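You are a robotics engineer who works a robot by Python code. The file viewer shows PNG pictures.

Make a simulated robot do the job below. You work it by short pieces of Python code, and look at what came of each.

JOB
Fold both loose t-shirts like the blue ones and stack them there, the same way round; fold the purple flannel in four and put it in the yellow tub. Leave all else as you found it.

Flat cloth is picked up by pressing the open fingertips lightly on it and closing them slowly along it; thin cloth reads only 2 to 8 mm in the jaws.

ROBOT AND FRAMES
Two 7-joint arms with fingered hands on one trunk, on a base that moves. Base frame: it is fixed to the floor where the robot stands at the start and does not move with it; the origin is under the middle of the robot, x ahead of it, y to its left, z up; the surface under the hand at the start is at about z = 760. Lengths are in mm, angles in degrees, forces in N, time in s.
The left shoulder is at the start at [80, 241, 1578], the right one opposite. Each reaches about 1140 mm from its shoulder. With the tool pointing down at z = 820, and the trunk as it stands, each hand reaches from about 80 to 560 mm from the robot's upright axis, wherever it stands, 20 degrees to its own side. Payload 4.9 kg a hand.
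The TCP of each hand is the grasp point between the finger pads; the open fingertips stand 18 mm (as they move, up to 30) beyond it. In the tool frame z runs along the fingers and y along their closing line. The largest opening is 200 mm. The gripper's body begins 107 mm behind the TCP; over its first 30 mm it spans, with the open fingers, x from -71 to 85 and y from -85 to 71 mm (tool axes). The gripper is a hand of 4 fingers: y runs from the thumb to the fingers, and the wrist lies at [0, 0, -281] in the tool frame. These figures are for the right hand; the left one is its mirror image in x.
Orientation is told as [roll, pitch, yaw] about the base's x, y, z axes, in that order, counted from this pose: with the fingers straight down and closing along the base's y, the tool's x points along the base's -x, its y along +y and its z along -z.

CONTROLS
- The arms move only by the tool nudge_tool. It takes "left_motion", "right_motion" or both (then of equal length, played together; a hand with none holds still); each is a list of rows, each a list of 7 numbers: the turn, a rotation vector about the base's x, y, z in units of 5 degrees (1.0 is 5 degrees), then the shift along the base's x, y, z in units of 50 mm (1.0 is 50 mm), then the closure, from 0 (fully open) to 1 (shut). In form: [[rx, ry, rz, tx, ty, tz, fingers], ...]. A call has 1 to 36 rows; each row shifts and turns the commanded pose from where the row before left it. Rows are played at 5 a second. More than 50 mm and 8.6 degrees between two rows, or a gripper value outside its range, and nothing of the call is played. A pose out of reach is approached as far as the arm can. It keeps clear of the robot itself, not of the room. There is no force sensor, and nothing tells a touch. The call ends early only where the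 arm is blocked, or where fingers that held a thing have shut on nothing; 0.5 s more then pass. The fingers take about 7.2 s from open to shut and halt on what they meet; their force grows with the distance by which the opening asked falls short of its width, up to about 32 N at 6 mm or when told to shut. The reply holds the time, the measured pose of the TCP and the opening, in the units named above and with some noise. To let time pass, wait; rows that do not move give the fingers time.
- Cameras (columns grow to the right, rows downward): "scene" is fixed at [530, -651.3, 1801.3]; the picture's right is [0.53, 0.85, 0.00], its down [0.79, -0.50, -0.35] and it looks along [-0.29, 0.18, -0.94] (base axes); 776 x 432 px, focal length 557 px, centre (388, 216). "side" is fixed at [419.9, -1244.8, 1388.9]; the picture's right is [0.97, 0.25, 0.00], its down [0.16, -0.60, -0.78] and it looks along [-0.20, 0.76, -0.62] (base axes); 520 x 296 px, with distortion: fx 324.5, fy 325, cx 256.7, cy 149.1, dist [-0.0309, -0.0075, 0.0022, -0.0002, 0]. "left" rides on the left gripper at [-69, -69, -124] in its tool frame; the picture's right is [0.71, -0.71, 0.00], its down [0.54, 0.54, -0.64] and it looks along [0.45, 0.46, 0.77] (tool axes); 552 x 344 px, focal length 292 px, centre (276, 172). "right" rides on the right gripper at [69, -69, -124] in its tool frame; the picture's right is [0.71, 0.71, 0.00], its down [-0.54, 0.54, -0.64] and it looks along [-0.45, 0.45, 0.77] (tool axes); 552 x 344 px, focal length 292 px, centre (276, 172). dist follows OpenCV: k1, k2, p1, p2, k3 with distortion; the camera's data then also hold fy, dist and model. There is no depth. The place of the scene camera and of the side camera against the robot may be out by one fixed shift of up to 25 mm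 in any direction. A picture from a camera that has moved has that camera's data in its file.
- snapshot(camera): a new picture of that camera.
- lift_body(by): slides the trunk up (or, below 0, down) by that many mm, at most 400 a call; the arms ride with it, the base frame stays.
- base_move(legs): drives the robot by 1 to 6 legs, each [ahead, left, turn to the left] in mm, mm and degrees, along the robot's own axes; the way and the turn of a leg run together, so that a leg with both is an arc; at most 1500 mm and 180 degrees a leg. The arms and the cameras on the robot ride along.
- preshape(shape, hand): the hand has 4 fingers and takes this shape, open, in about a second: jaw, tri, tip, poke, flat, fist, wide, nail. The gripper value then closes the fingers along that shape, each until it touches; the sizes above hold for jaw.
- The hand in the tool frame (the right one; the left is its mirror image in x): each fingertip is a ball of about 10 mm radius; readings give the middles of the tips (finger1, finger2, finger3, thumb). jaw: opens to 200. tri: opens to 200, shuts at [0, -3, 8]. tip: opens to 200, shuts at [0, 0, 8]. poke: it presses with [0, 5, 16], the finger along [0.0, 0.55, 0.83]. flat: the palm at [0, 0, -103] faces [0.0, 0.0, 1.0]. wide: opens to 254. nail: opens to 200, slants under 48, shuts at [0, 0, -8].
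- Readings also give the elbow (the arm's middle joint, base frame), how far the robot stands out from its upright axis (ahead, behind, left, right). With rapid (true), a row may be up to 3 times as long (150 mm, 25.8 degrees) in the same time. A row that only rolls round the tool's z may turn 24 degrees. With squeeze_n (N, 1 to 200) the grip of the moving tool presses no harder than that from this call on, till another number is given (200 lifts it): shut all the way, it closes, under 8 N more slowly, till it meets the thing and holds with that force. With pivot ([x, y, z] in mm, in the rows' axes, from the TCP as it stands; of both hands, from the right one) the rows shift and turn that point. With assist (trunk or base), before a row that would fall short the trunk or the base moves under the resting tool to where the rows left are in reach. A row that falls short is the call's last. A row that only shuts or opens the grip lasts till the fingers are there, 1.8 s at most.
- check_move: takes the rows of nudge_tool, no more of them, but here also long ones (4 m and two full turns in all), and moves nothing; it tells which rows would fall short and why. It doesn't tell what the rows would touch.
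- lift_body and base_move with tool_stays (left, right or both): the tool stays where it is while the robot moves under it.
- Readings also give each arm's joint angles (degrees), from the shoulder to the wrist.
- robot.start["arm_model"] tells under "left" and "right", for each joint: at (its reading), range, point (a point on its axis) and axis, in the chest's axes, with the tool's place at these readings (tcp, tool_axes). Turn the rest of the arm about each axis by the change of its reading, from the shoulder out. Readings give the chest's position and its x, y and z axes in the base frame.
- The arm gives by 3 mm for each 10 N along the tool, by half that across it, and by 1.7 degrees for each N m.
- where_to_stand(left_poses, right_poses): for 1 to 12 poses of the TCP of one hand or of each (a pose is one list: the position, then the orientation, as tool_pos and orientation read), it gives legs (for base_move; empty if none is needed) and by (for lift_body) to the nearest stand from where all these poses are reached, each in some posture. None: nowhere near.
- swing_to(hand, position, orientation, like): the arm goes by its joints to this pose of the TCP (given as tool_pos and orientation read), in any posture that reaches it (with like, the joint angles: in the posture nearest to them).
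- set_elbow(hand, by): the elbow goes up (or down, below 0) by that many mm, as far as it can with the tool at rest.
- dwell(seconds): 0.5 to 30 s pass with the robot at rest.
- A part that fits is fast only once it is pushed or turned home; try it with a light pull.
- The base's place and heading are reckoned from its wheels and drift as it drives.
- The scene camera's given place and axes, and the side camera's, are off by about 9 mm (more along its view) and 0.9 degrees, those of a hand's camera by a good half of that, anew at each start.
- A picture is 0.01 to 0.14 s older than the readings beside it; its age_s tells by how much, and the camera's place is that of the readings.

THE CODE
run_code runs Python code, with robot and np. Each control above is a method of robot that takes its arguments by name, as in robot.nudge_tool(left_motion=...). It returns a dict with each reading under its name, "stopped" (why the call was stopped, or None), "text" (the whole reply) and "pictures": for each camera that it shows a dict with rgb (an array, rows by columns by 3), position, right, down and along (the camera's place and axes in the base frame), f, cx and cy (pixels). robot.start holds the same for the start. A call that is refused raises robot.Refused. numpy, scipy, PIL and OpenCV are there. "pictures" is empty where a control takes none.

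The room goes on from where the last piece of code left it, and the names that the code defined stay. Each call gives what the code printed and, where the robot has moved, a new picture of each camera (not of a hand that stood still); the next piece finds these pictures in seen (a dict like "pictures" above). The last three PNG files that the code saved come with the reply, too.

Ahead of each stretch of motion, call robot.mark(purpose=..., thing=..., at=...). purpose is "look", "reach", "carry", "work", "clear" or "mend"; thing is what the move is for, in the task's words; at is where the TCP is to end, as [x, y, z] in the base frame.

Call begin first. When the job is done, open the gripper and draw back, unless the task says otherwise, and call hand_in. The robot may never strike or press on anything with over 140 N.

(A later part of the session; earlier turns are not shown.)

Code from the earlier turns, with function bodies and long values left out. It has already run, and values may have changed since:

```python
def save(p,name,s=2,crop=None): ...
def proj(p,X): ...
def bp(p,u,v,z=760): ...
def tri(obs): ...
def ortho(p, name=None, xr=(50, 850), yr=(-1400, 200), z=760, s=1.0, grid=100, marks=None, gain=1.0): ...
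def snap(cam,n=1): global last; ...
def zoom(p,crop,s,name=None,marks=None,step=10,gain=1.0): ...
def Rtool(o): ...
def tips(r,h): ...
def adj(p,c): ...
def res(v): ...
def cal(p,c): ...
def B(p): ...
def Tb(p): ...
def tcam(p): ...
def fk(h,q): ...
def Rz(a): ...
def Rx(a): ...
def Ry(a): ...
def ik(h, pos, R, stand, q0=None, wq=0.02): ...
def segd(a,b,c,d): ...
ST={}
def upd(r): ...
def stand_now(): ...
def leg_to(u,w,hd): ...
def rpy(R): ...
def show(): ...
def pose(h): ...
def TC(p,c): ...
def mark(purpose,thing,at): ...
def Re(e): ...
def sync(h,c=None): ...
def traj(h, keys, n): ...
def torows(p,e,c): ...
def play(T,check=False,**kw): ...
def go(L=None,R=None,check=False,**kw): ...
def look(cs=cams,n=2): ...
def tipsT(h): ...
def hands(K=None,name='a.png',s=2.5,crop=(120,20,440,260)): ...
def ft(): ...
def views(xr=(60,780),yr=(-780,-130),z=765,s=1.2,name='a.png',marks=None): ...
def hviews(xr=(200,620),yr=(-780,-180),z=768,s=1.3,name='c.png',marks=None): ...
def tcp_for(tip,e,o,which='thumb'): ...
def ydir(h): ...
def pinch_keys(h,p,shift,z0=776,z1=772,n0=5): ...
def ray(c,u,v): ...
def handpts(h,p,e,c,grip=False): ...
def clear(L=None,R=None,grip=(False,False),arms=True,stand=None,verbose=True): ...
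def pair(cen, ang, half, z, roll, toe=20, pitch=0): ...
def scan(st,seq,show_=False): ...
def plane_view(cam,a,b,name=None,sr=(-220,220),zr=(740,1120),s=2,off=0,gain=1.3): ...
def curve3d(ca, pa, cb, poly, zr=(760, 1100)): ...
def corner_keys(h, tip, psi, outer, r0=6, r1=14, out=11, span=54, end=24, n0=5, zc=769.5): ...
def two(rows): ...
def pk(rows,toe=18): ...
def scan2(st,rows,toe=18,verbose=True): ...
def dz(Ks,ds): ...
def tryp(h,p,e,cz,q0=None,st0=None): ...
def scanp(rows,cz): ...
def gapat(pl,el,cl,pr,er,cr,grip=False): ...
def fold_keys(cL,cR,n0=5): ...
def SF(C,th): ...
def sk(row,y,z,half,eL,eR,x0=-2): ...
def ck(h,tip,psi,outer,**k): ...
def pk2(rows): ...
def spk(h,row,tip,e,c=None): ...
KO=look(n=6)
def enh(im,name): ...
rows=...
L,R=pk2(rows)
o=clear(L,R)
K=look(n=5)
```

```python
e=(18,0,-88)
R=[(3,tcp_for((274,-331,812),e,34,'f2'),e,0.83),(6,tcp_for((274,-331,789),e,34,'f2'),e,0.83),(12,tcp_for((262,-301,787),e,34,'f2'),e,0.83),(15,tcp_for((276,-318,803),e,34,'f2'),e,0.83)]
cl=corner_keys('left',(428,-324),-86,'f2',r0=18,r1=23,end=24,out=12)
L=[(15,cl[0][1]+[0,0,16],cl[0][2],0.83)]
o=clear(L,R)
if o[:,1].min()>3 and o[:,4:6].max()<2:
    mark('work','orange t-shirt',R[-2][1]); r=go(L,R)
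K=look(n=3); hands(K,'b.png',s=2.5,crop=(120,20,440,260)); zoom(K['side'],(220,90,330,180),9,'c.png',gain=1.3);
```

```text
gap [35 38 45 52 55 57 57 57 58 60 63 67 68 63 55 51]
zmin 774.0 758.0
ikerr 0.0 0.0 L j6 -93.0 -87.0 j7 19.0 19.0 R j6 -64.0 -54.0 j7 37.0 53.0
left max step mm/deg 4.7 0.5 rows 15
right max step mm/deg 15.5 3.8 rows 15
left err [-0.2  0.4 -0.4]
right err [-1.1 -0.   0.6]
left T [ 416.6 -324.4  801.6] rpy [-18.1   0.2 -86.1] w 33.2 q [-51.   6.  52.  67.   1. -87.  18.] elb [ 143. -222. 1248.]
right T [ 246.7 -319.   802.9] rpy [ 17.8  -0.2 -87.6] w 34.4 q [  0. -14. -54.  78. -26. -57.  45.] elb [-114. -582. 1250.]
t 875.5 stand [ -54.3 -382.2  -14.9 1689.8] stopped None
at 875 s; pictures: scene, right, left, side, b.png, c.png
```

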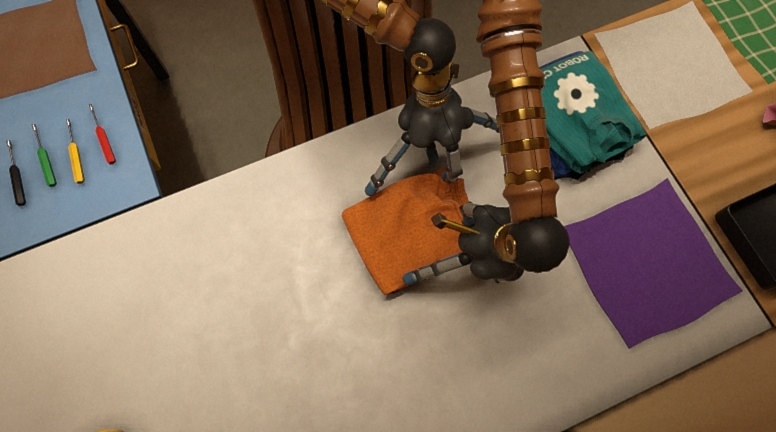

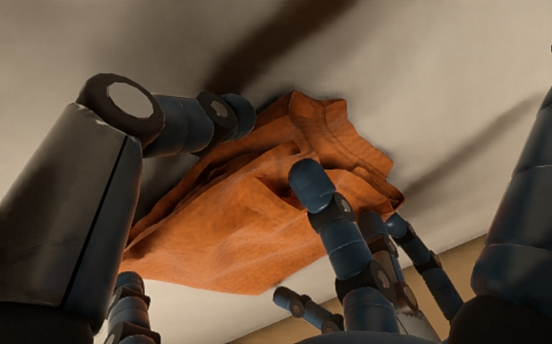

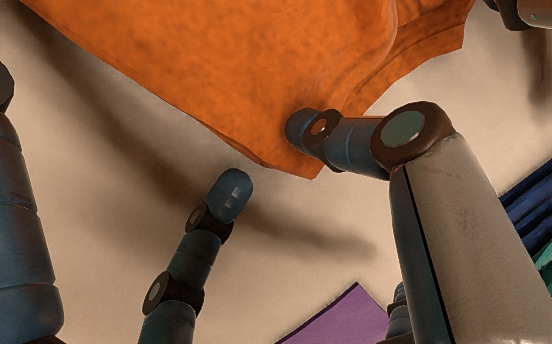

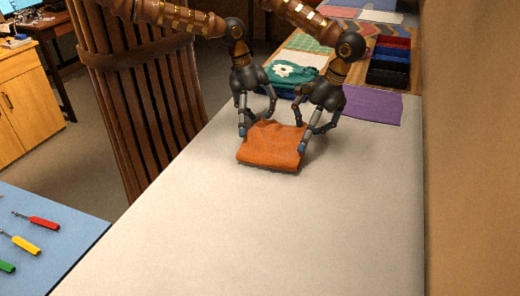

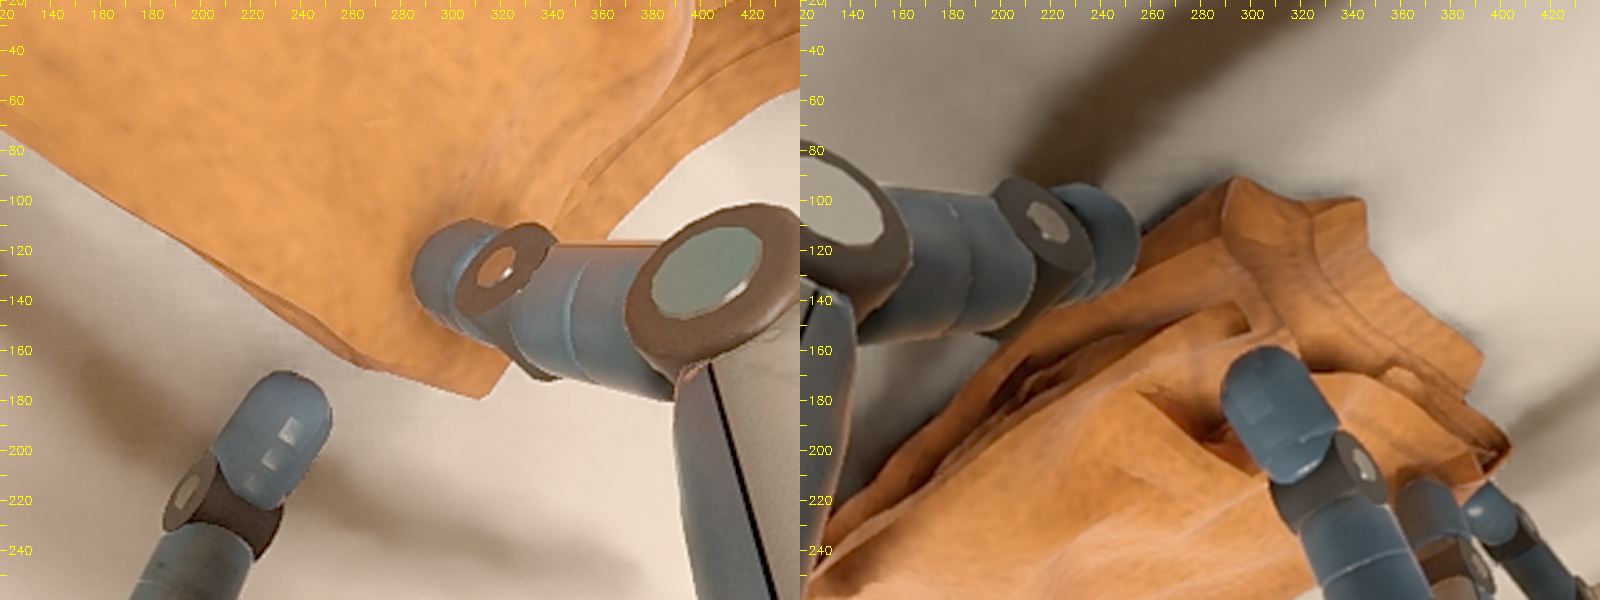

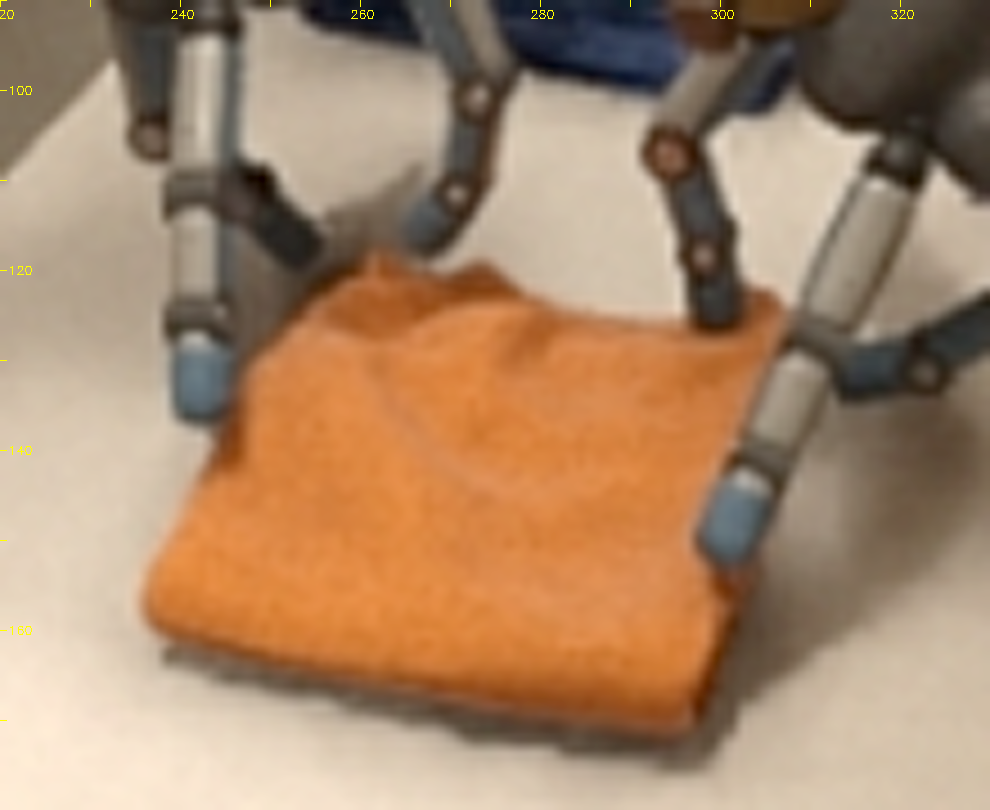

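```python
print([bp(K['right'],u,v,z_)[:2].round() for u,v,z_ in [(293,141,783),(260,155,783),(230,172,783),(258,113,766),(215,150,766)]])
L=corner_keys('left',(427,-323),-85,'f2',r0=18,r1=23,end=24,out=12,n0=3); R=corner_keys('right',(246,-335),-87,'thumb',r0=18,r1=23,end=23,out=12,n0=3)
o=clear(L,R)
if o[:,1].min()>3 and o[:,4:6].max()<2:
    mark('reach','orange t-shirt',L[-2][1]); r=go(L,R,squeeze_n=10)
K=look(n=3); hands(K,'b.png',s=2.5,crop=(120,20,440,260)); zoom(K['side'],(220,90,330,180),9,'c.png',gain=1.3);
```

```text
[array([ 267., -313.]), array([ 259., -334.]), array([ 255., -356.]), array([ 247., -319.]), array([ 247., -359.])]
gap [51 48 44 40 39 38 37 36 35 34 34 36 36 36 36 36]
zmin 755.0 755.0
ikerr 0.0 0.0 L j6 -87.0 -85.0 j7 16.0 19.0 R j6 -57.0 -49.0 j7 45.0 50.0
left max step mm/deg 7.3 1.2 rows 15
right max step mm/deg 11.2 1.2 rows 15
left err [-0.1 -0.9  1.1]
right err [-1.3 -0.9  1.8]
left T [ 396.  -326.6  780.3] rpy [-23.1  -0.5 -84.8] w 20.4 q [-47.   9.  53.  59.  -1. -87.  16.] elb [ 157. -238. 1252.]
right T [ 274.7 -334.3  781. ] rpy [ 22.9  -0.5 -87.1] w 18.4 q [  0. -12. -53.  73. -30. -49.  49.] elb [-100. -586. 1248.]
t 878.9 stand [ -54.3 -382.2  -14.9 1689.8] stopped None
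at 879 s; pictures: scene, right, left, side, b.png, c.png
```

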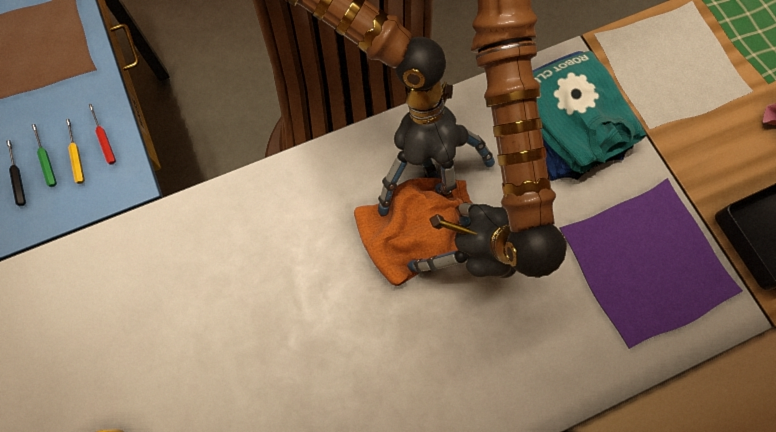

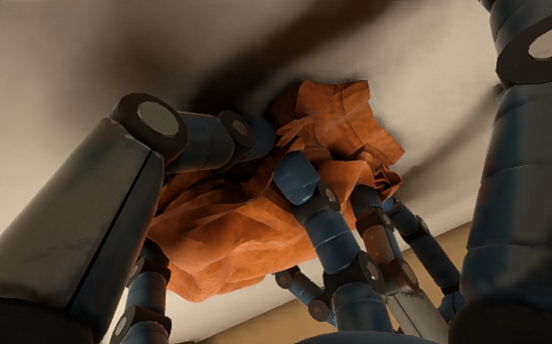

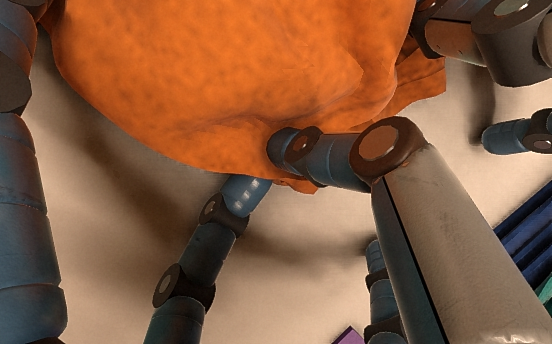

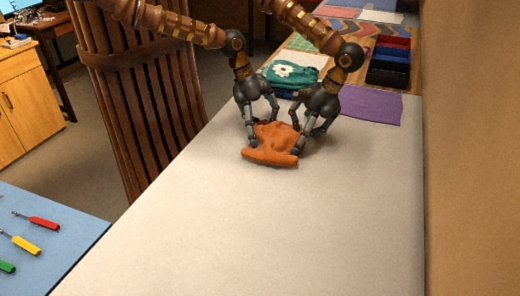

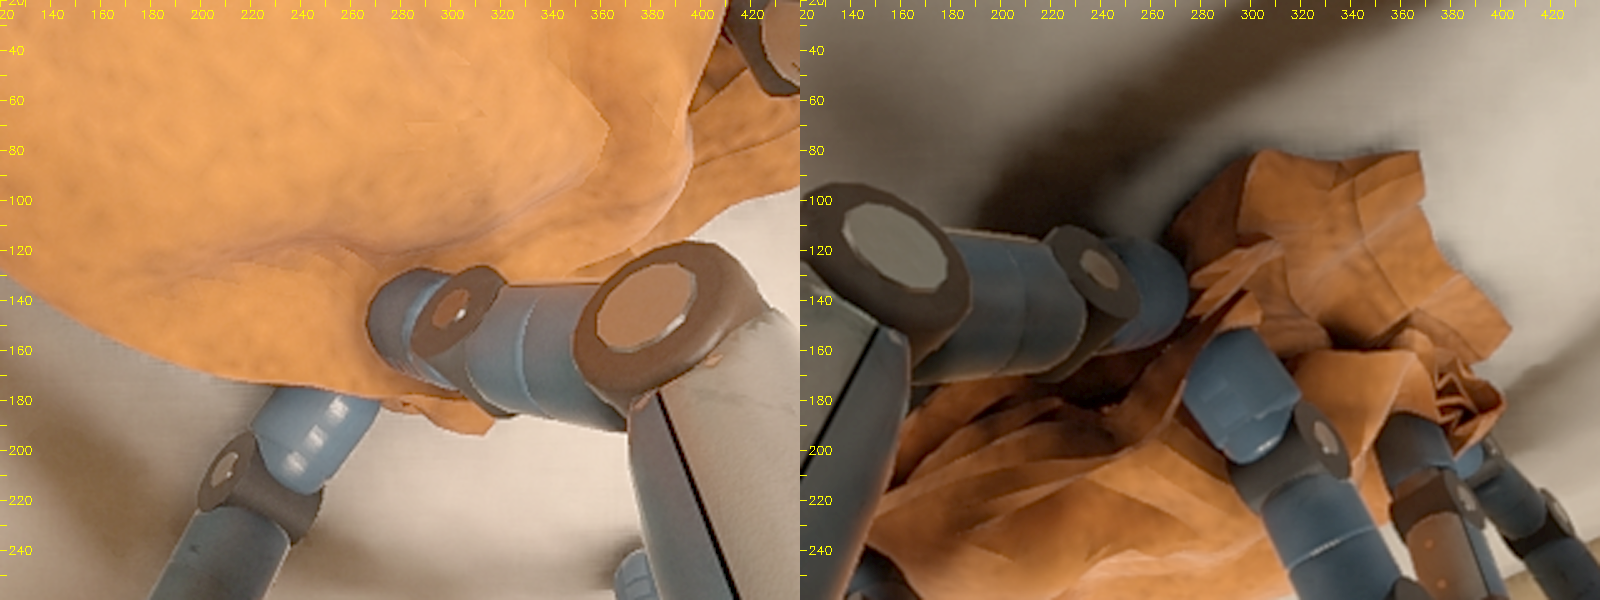

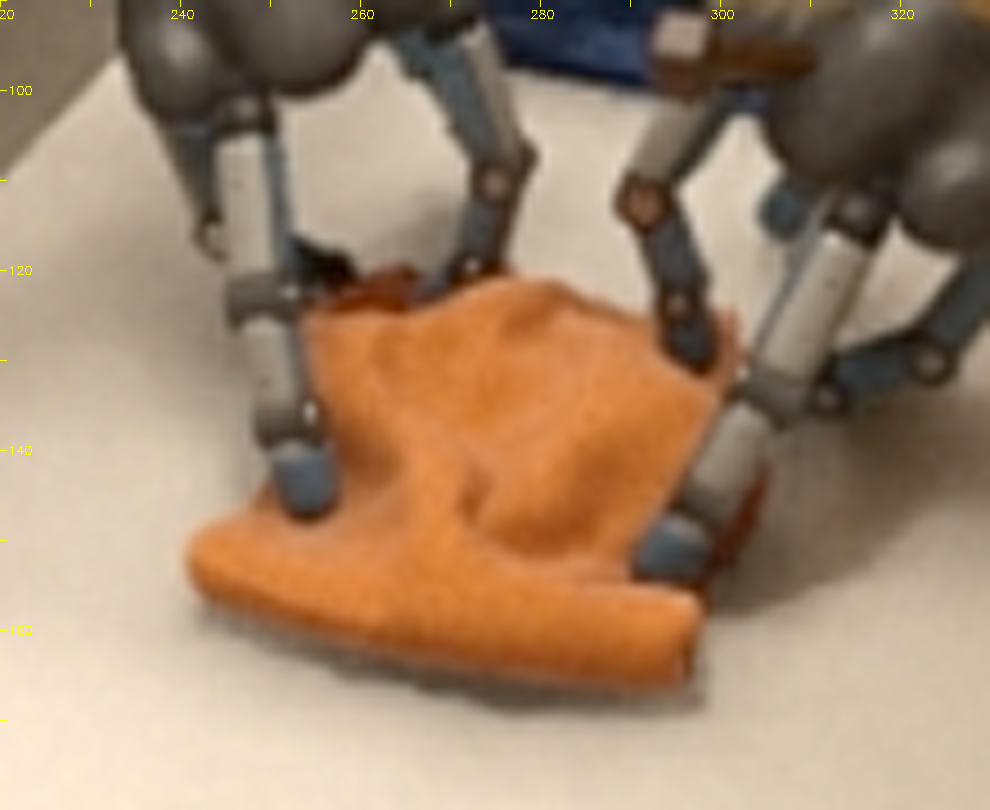

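```python
rows=[(3,(336,-332),3.6,63,812,22,23,2,0),(10,(338,-350),4,69,928,18,21,6,-4)]
L,R=pk2(rows); o=clear(L,R,grip=(True,True))
mark('carry','orange t-shirt',(407,-345,1053))
r=go(L,R)
if ST['left_width']>8 and ST['right_width']>8:
    upd(robot.lift_body(by=125)); sync('left'); sync('right'); show()
K=look(); hands(K,'b.png',s=1.5,crop=(0,0,552,344)); zoom(K['side'],(200,0,400,180),5,'c.png',gain=1.4); zoom(K['scene'],(330,60,630,330),3.5,'a.png',gain=1.4);
```

```text
gap [36 37 38 40 41 43 44 45 46 46 46]
zmin 756.0 756.0
ikerr 0.0 0.0 L j6 -107.0 -87.0 j7 16.0 35.0 R j6 -63.0 -49.0 j7 30.0 51.0
left max step mm/deg 22.4 1.3 rows 10
right max step mm/deg 22.4 1.1 rows 10
left err [-1.1 -0.2 -0.3]
right err [-0.6 -0.6  0.7]
left T [ 405.7 -345.4  927.7] rpy [-18.3   6.  -82.2] w 20.0 q [ -56.    1.   46.   88.    5. -107.   34.] elb [ 123. -192. 1244.]
right T [ 268.5 -355.4  928.7] rpy [ 21.1   5.9 -89.9] w 18.4 q [ -7. -24. -37. 104. -20. -63.  31.] elb [-187. -590. 1268.]
t 881.4 stand [ -54.3 -382.2  -14.9 1690.3] stopped None
left T [ 406.  -345.2 1052.7] rpy [-18.3   6.  -82.2] w 19.6 q [ -55.    1.   45.   88.    5. -107.   34.] elb [ 123. -192. 1368.]
right T [ 268.7 -355.  1053.7] rpy [ 21.1   5.9 -89.9] w 18.4 q [ -7. -24. -37. 104. -20. -63.  31.] elb [-186. -591. 1393.]
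t 883.8 stand [ -54.3 -382.2  -14.9 1815. ] stopped None
at 885 s; pictures: scene, right, left, side, b.png, c.png, a.png
```

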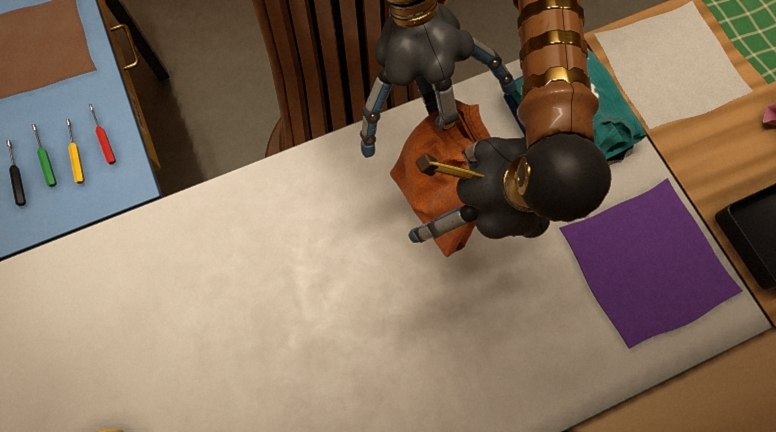

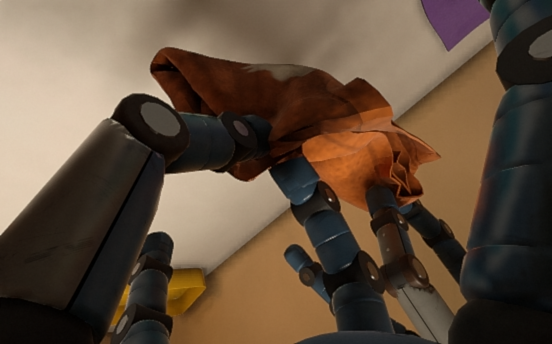

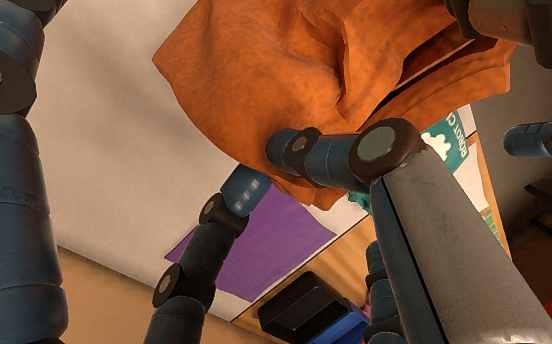

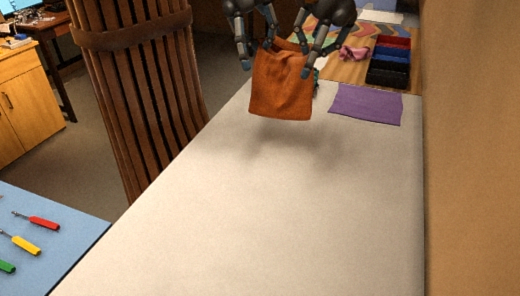

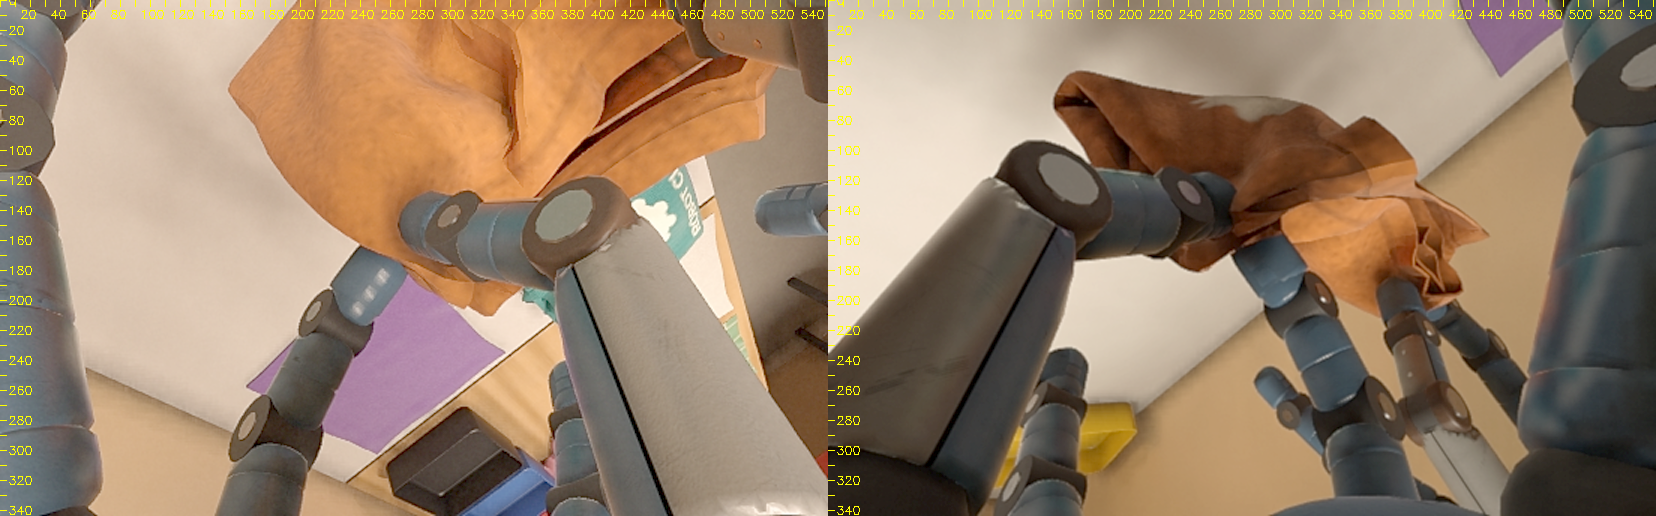

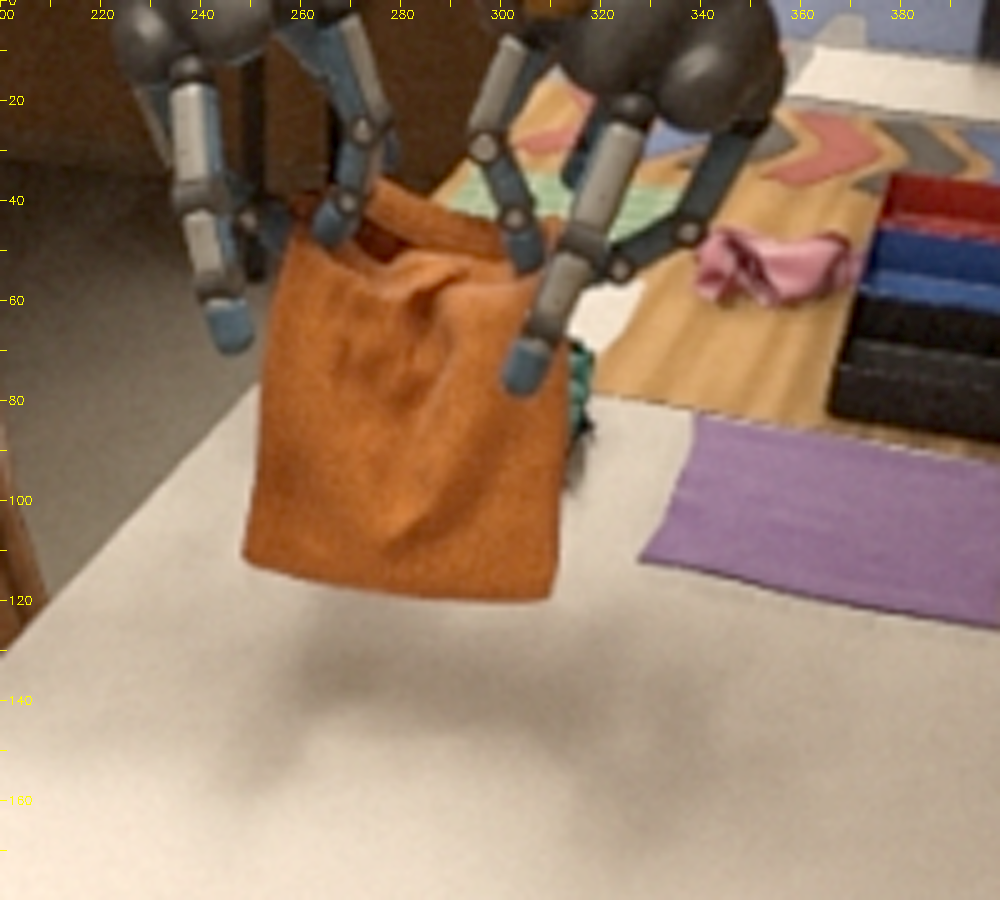

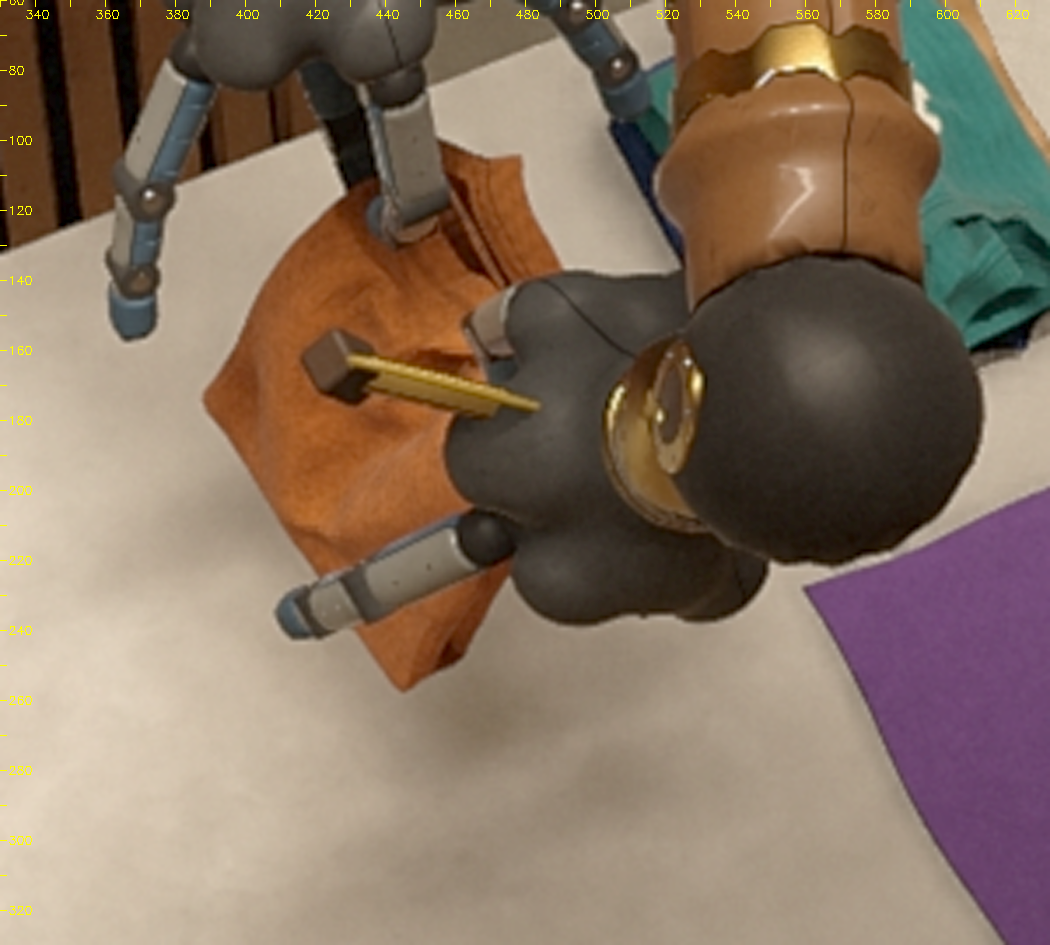

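```python
a=tri([(K['side'],249,112),(K['scene'],388,174),(K['right'],153,62)]); b=tri([(K['side'],310,119),(K['scene'],445,257),(K['left'],153,60)]); print(a,b)
d=b[0]-a[0]; print('ang',np.degrees(np.arctan2(d[1],d[0])),'len',np.linalg.norm(d),'mid',(a[0]+b[0])/2)
print('green',tri([(KO['side'],256,82),(KO['scene'],510,84)]), [bp(KO['scene'],u,v,822)[:2].round() for u,v in [(510,84),(592,52),(645,134),(585,171),(576,93)]])
```

```text
(array([ 253.4, -427.1,  869.7]), [3.000801418844958, 6.759288614894417, 5.215803489477965]) (array([ 434.9, -405. ,  878. ]), [0.2820549266665006, 2.096213657315575, 1.9195974682890347])
ang 6.967645558060227 len 183.03717993600318 mid [ 344.1 -416.   873.8]
green (array([ 148.1, -117.7,  810.8]), [2.5443130825474, 2.544313082547343]) [array([ 151., -123.]), array([151.,  66.]), array([355.,  65.]), array([377., -80.]), array([222., -12.])]
at 885 s; pictures: none, as the robot has not moved
```

```python
rows=[(9,(245,-190),47,69,1058,18,20,10,-7),(19,(105,-28),90,69,1045,17,17,22,-10)]
L,R=pk2(rows); o=clear(L,R,grip=(True,True)); print(o[:,6].round())
if o[:,1].min()>3 and o[:,4:6].max()<2:
    mark('carry','orange t-shirt',L[-1][1]); r=go(L,R)
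K=look(); zoom(K['side'],(200,0,400,180),5,'c.png',gain=1.4); zoom(K['scene'],(440,0,740,270),3.5,'a.png',gain=1.4); zoom(K['right'],(60,0,400,240),3.5,'b.png',gain=1.6);
```

```text
gap [47 46 44 43 41 41 42 44 46 47 47 46 45 44 44 45 46 47 49 49]
zmin 983.0 983.0
ikerr 0.0 0.0 L j6 -107.0 -96.0 j7 35.0 79.0 R j6 -72.0 -63.0 j7 -12.0 32.0
[-107. -107. -107. -107. -106. -105. -104. -102. -101. -100.  -99.  -98.  -97.  -96.  -96.  -96.  -96.  -96.  -96.  -96.]
left max step mm/deg 34.7 6.8 rows 19
right max step mm/deg 22.8 5.9 rows 19
left err [0.4 0.3 0.1]
right err [-0.5  0.2  0.2]
left T [ 105.4   41.3 1045.1] rpy [-16.4  22.1  10.3] w 19.6 q [-14. -44.  44. 101.  44. -93.  83.] elb [-159.   -6. 1474.]
right T [ 104.5  -96.8 1045.2] rpy [ 17.   22.1 -10.1] w 18.4 q [-32.   8. -52.  79.  32. -73. -14.] elb [  34. -579. 1376.]
t 889.9 stand [ -54.3 -382.2  -14.9 1815. ] stopped None
at 890 s; pictures: scene, right, left, side, c.png, a.png, b.png
```

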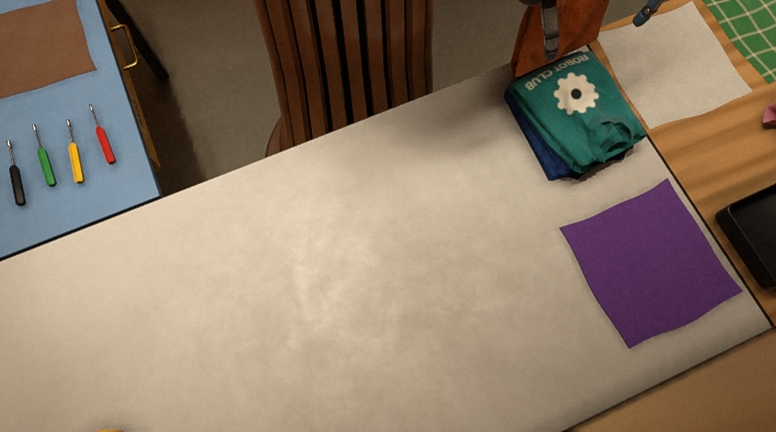

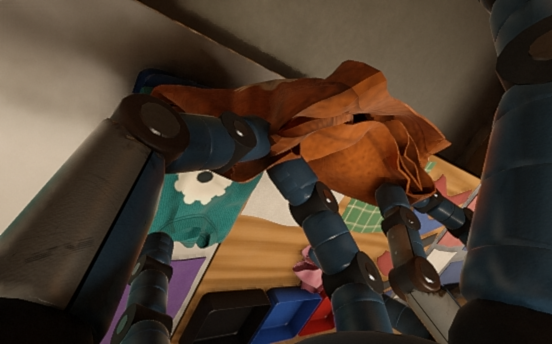

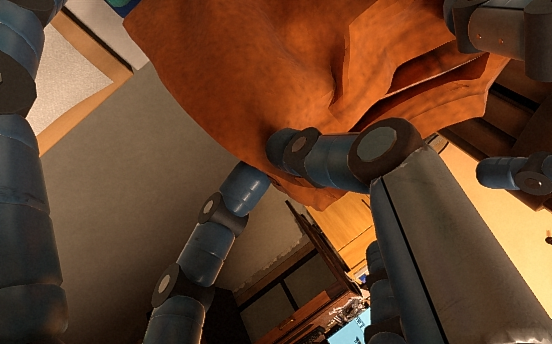

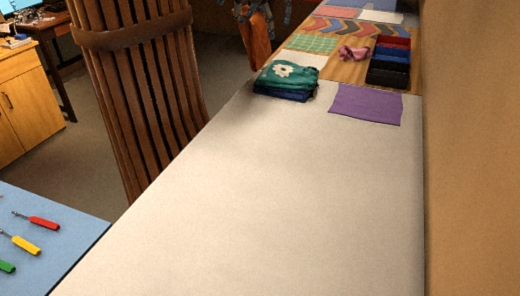

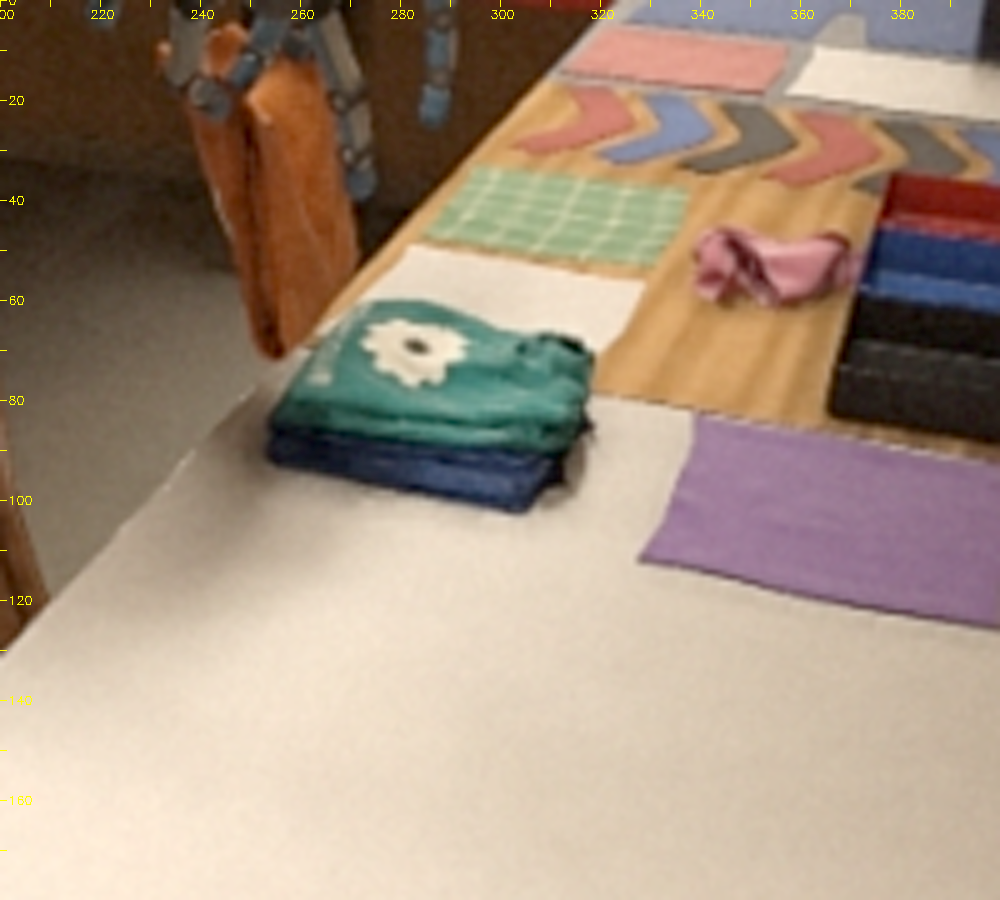

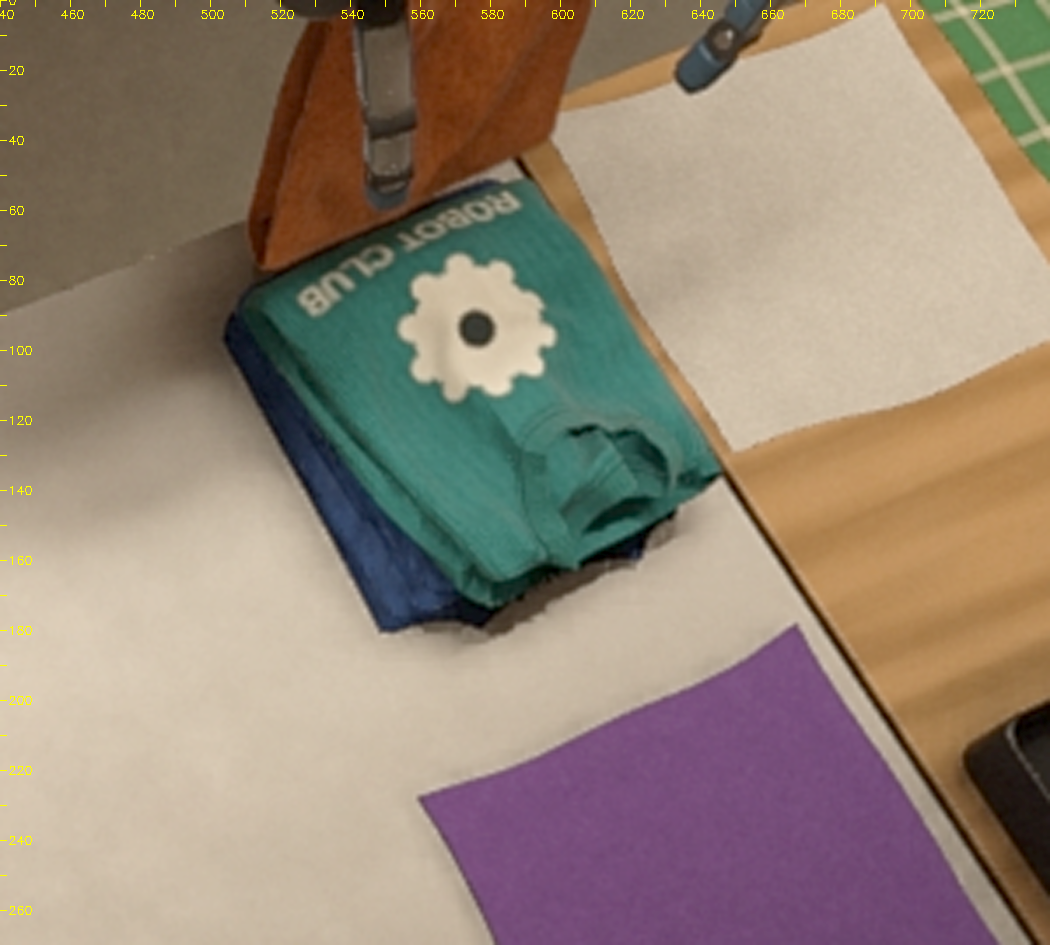

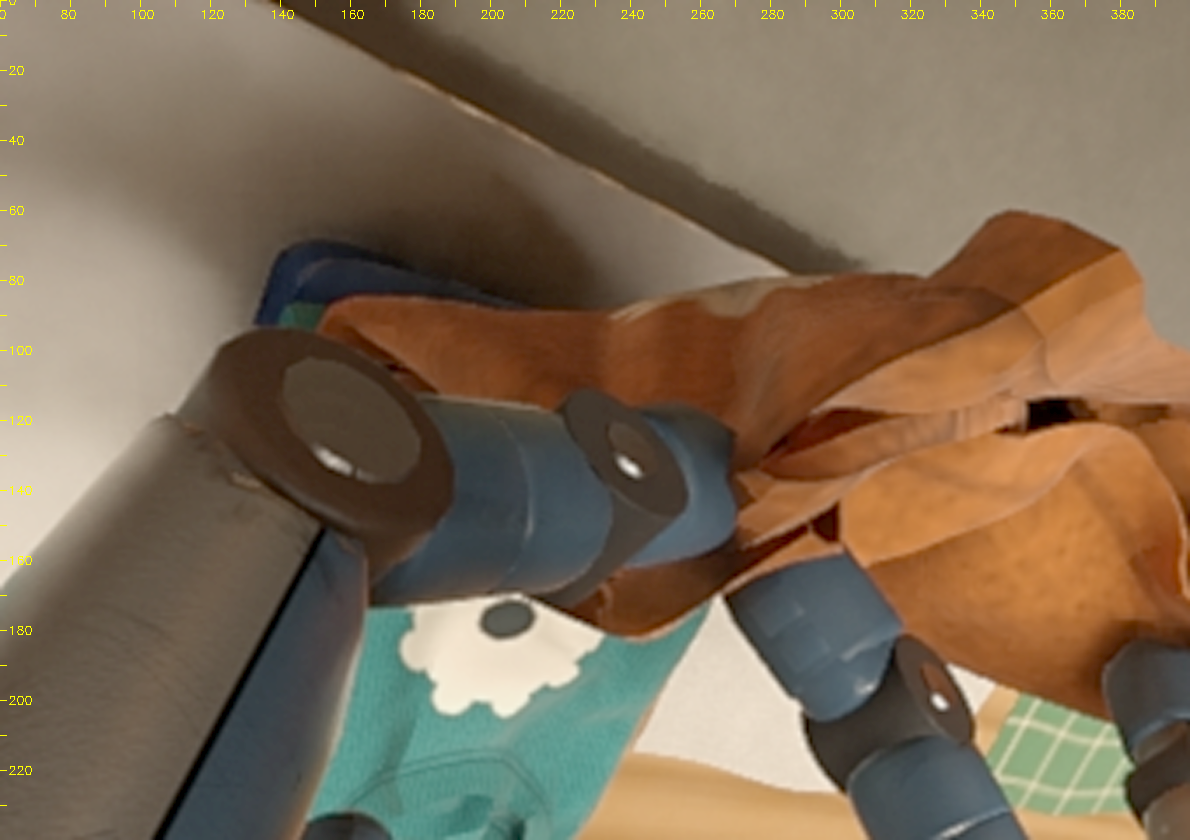

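```python
a=tri([(K['side'],254,71),(K['scene'],514,76)]); b=tri([(K['side'],271.5,53),(K['scene'],597,41)]); print(a,b)
rows=[(3,(120,-28),90,69,1012,17,17,24,-11),(6,(155,-26),90,69,975,17,17,26,-12),(9,(198,-23),90,69,950,17,20,28,-14)]
L,R=pk2(rows); o=clear(L,R,grip=(True,True))
if o[:,1].min()>3 and o[:,4:6].max()<2 and 130<(a[0][0]+b[0][0])/2<160:
    mark('carry','orange t-shirt',L[-1][1]); r=go(L,R)
K=look(); zoom(K['side'],(200,0,400,180),5,'c.png',gain=1.4); zoom(K['scene'],(440,0,740,270),3.5,'a.png',gain=1.4);
```

```text
(array([ 150. , -124.6,  857.1]), [4.437008524562998, 4.437008524562921]) (array([149.7,  61.8, 861.1]), [1.279307506457498, 1.2793075064573893])
gap [49 49 50 51 51 52 53 55 58 59]
zmin 878.0 878.0
ikerr 0.0 0.0 L j6 -93.0 -92.0 j7 82.0 82.0 R j6 -71.0 -53.0 j7 -30.0 -12.0
left max step mm/deg 20.4 1.2 rows 9
right max step mm/deg 20.4 2.2 rows 9
left err [0.3 0.7 0. ]
right err [-0.1  0.4 -0.1]
left T [198.3  46.7 950. ] rpy [-16.6  28.   14.2] w 19.6 q [-33. -28.  61.  74.  39. -93.  83.] elb [ -15.   -6. 1410.]
right T [197.9 -91.6 949.9] rpy [ 20.   28.2 -13.8] w 18.4 q [-42.  22. -46.  45.  58. -54. -31.] elb [ 121. -520. 1413.]
t 892.8 stand [ -54.3 -382.2  -14.9 1815.6] stopped None
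at 893 s; pictures: scene, right, left, side, c.png, a.png
```

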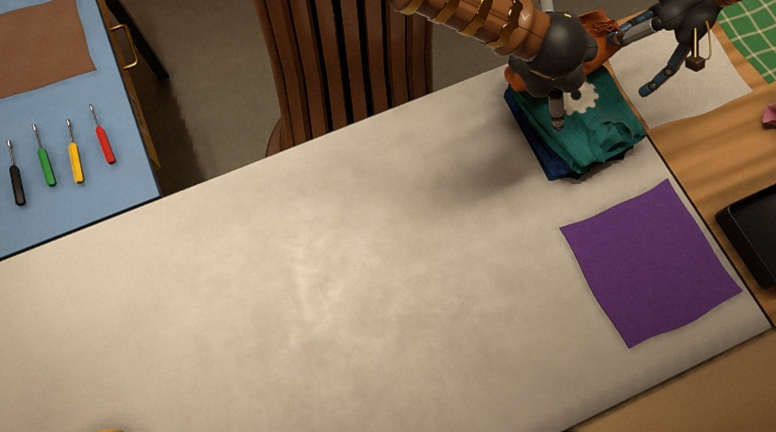

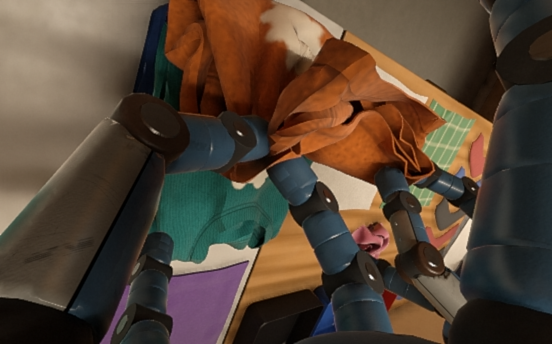

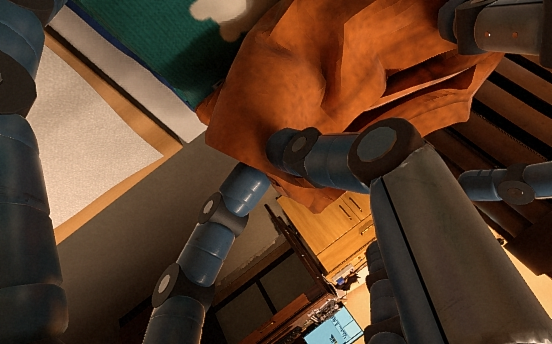

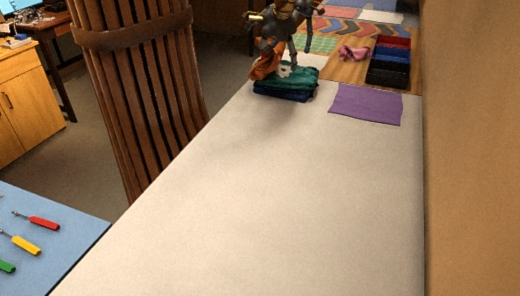

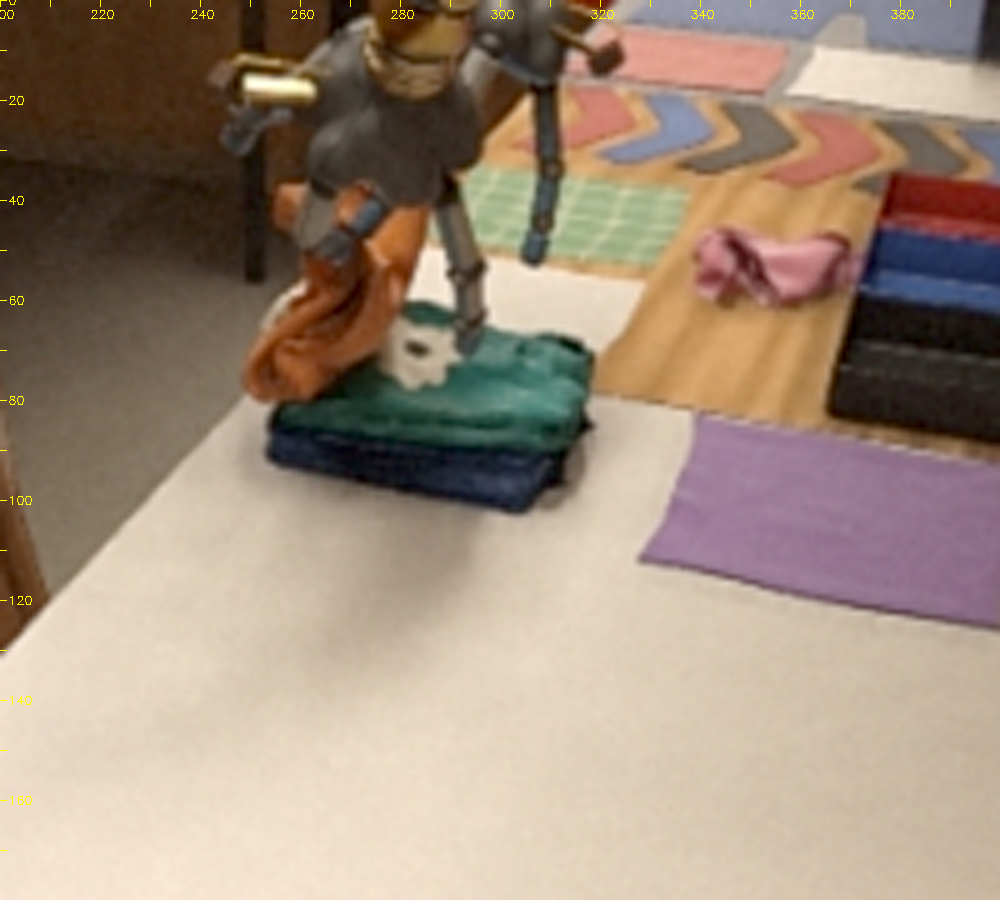

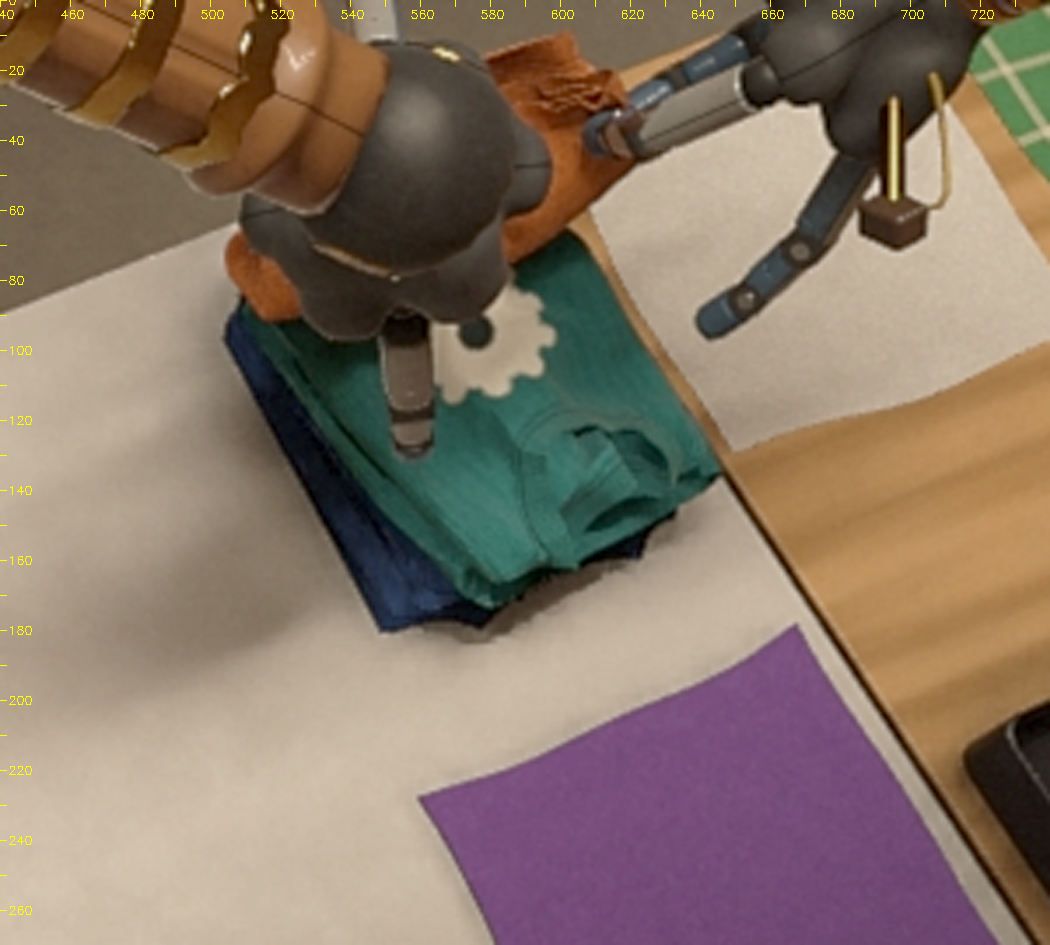

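```python
mark('carry','orange t-shirt',(295,53,892))
upd(robot.lift_body(by=-125,tool_stays='both')); sync('left'); sync('right')
rows=[(4,(250,-19),90.5,69,922,17,22,28,-15),(9,(295,-15),91,70,892,17,25,28,-16)]
L,R=pk2(rows); o=clear(L,R,grip=(True,True))
if o[:,1].min()>5 and o[:,4:6].max()<2:
    r=go(L,R)
K=look(); zoom(K['side'],(220,0,380,130),6,'c.png',gain=1.4); zoom(K['scene'],(440,0,740,270),3.5,'a.png',gain=1.4);
```

```text
gap [59 59 57 56 55 54 54 53 53 53]
zmin 820.0 820.0
ikerr 0.0 0.0 L j6 -107.0 -102.0 j7 90.0 90.0 R j6 -72.0 -58.0 j7 -32.0 -16.0
left max step mm/deg 19.0 0.5 rows 9
right max step mm/deg 19.7 0.9 rows 9
left err [-1.  -0.1 -0.5]
right err [-1.9 -0.2 -1.2]
left T [292.8  54.9 891.5] rpy [-16.9  28.2  17.2] w 19.6 q [-50. -30.  72.  78.  48. -98.  94.] elb [  29.   40. 1297.]
right T [294.3 -85.1 890.8] rpy [ 24.7  28.  -15.2] w 18.4 q [-35.  25. -44.  50.  57. -59. -31.] elb [ 151. -536. 1297.]
t 899.0 stand [ -54.3 -382.2  -14.9 1690.2] stopped None
at 899 s; pictures: scene, right, left, side, c.png, a.png
```

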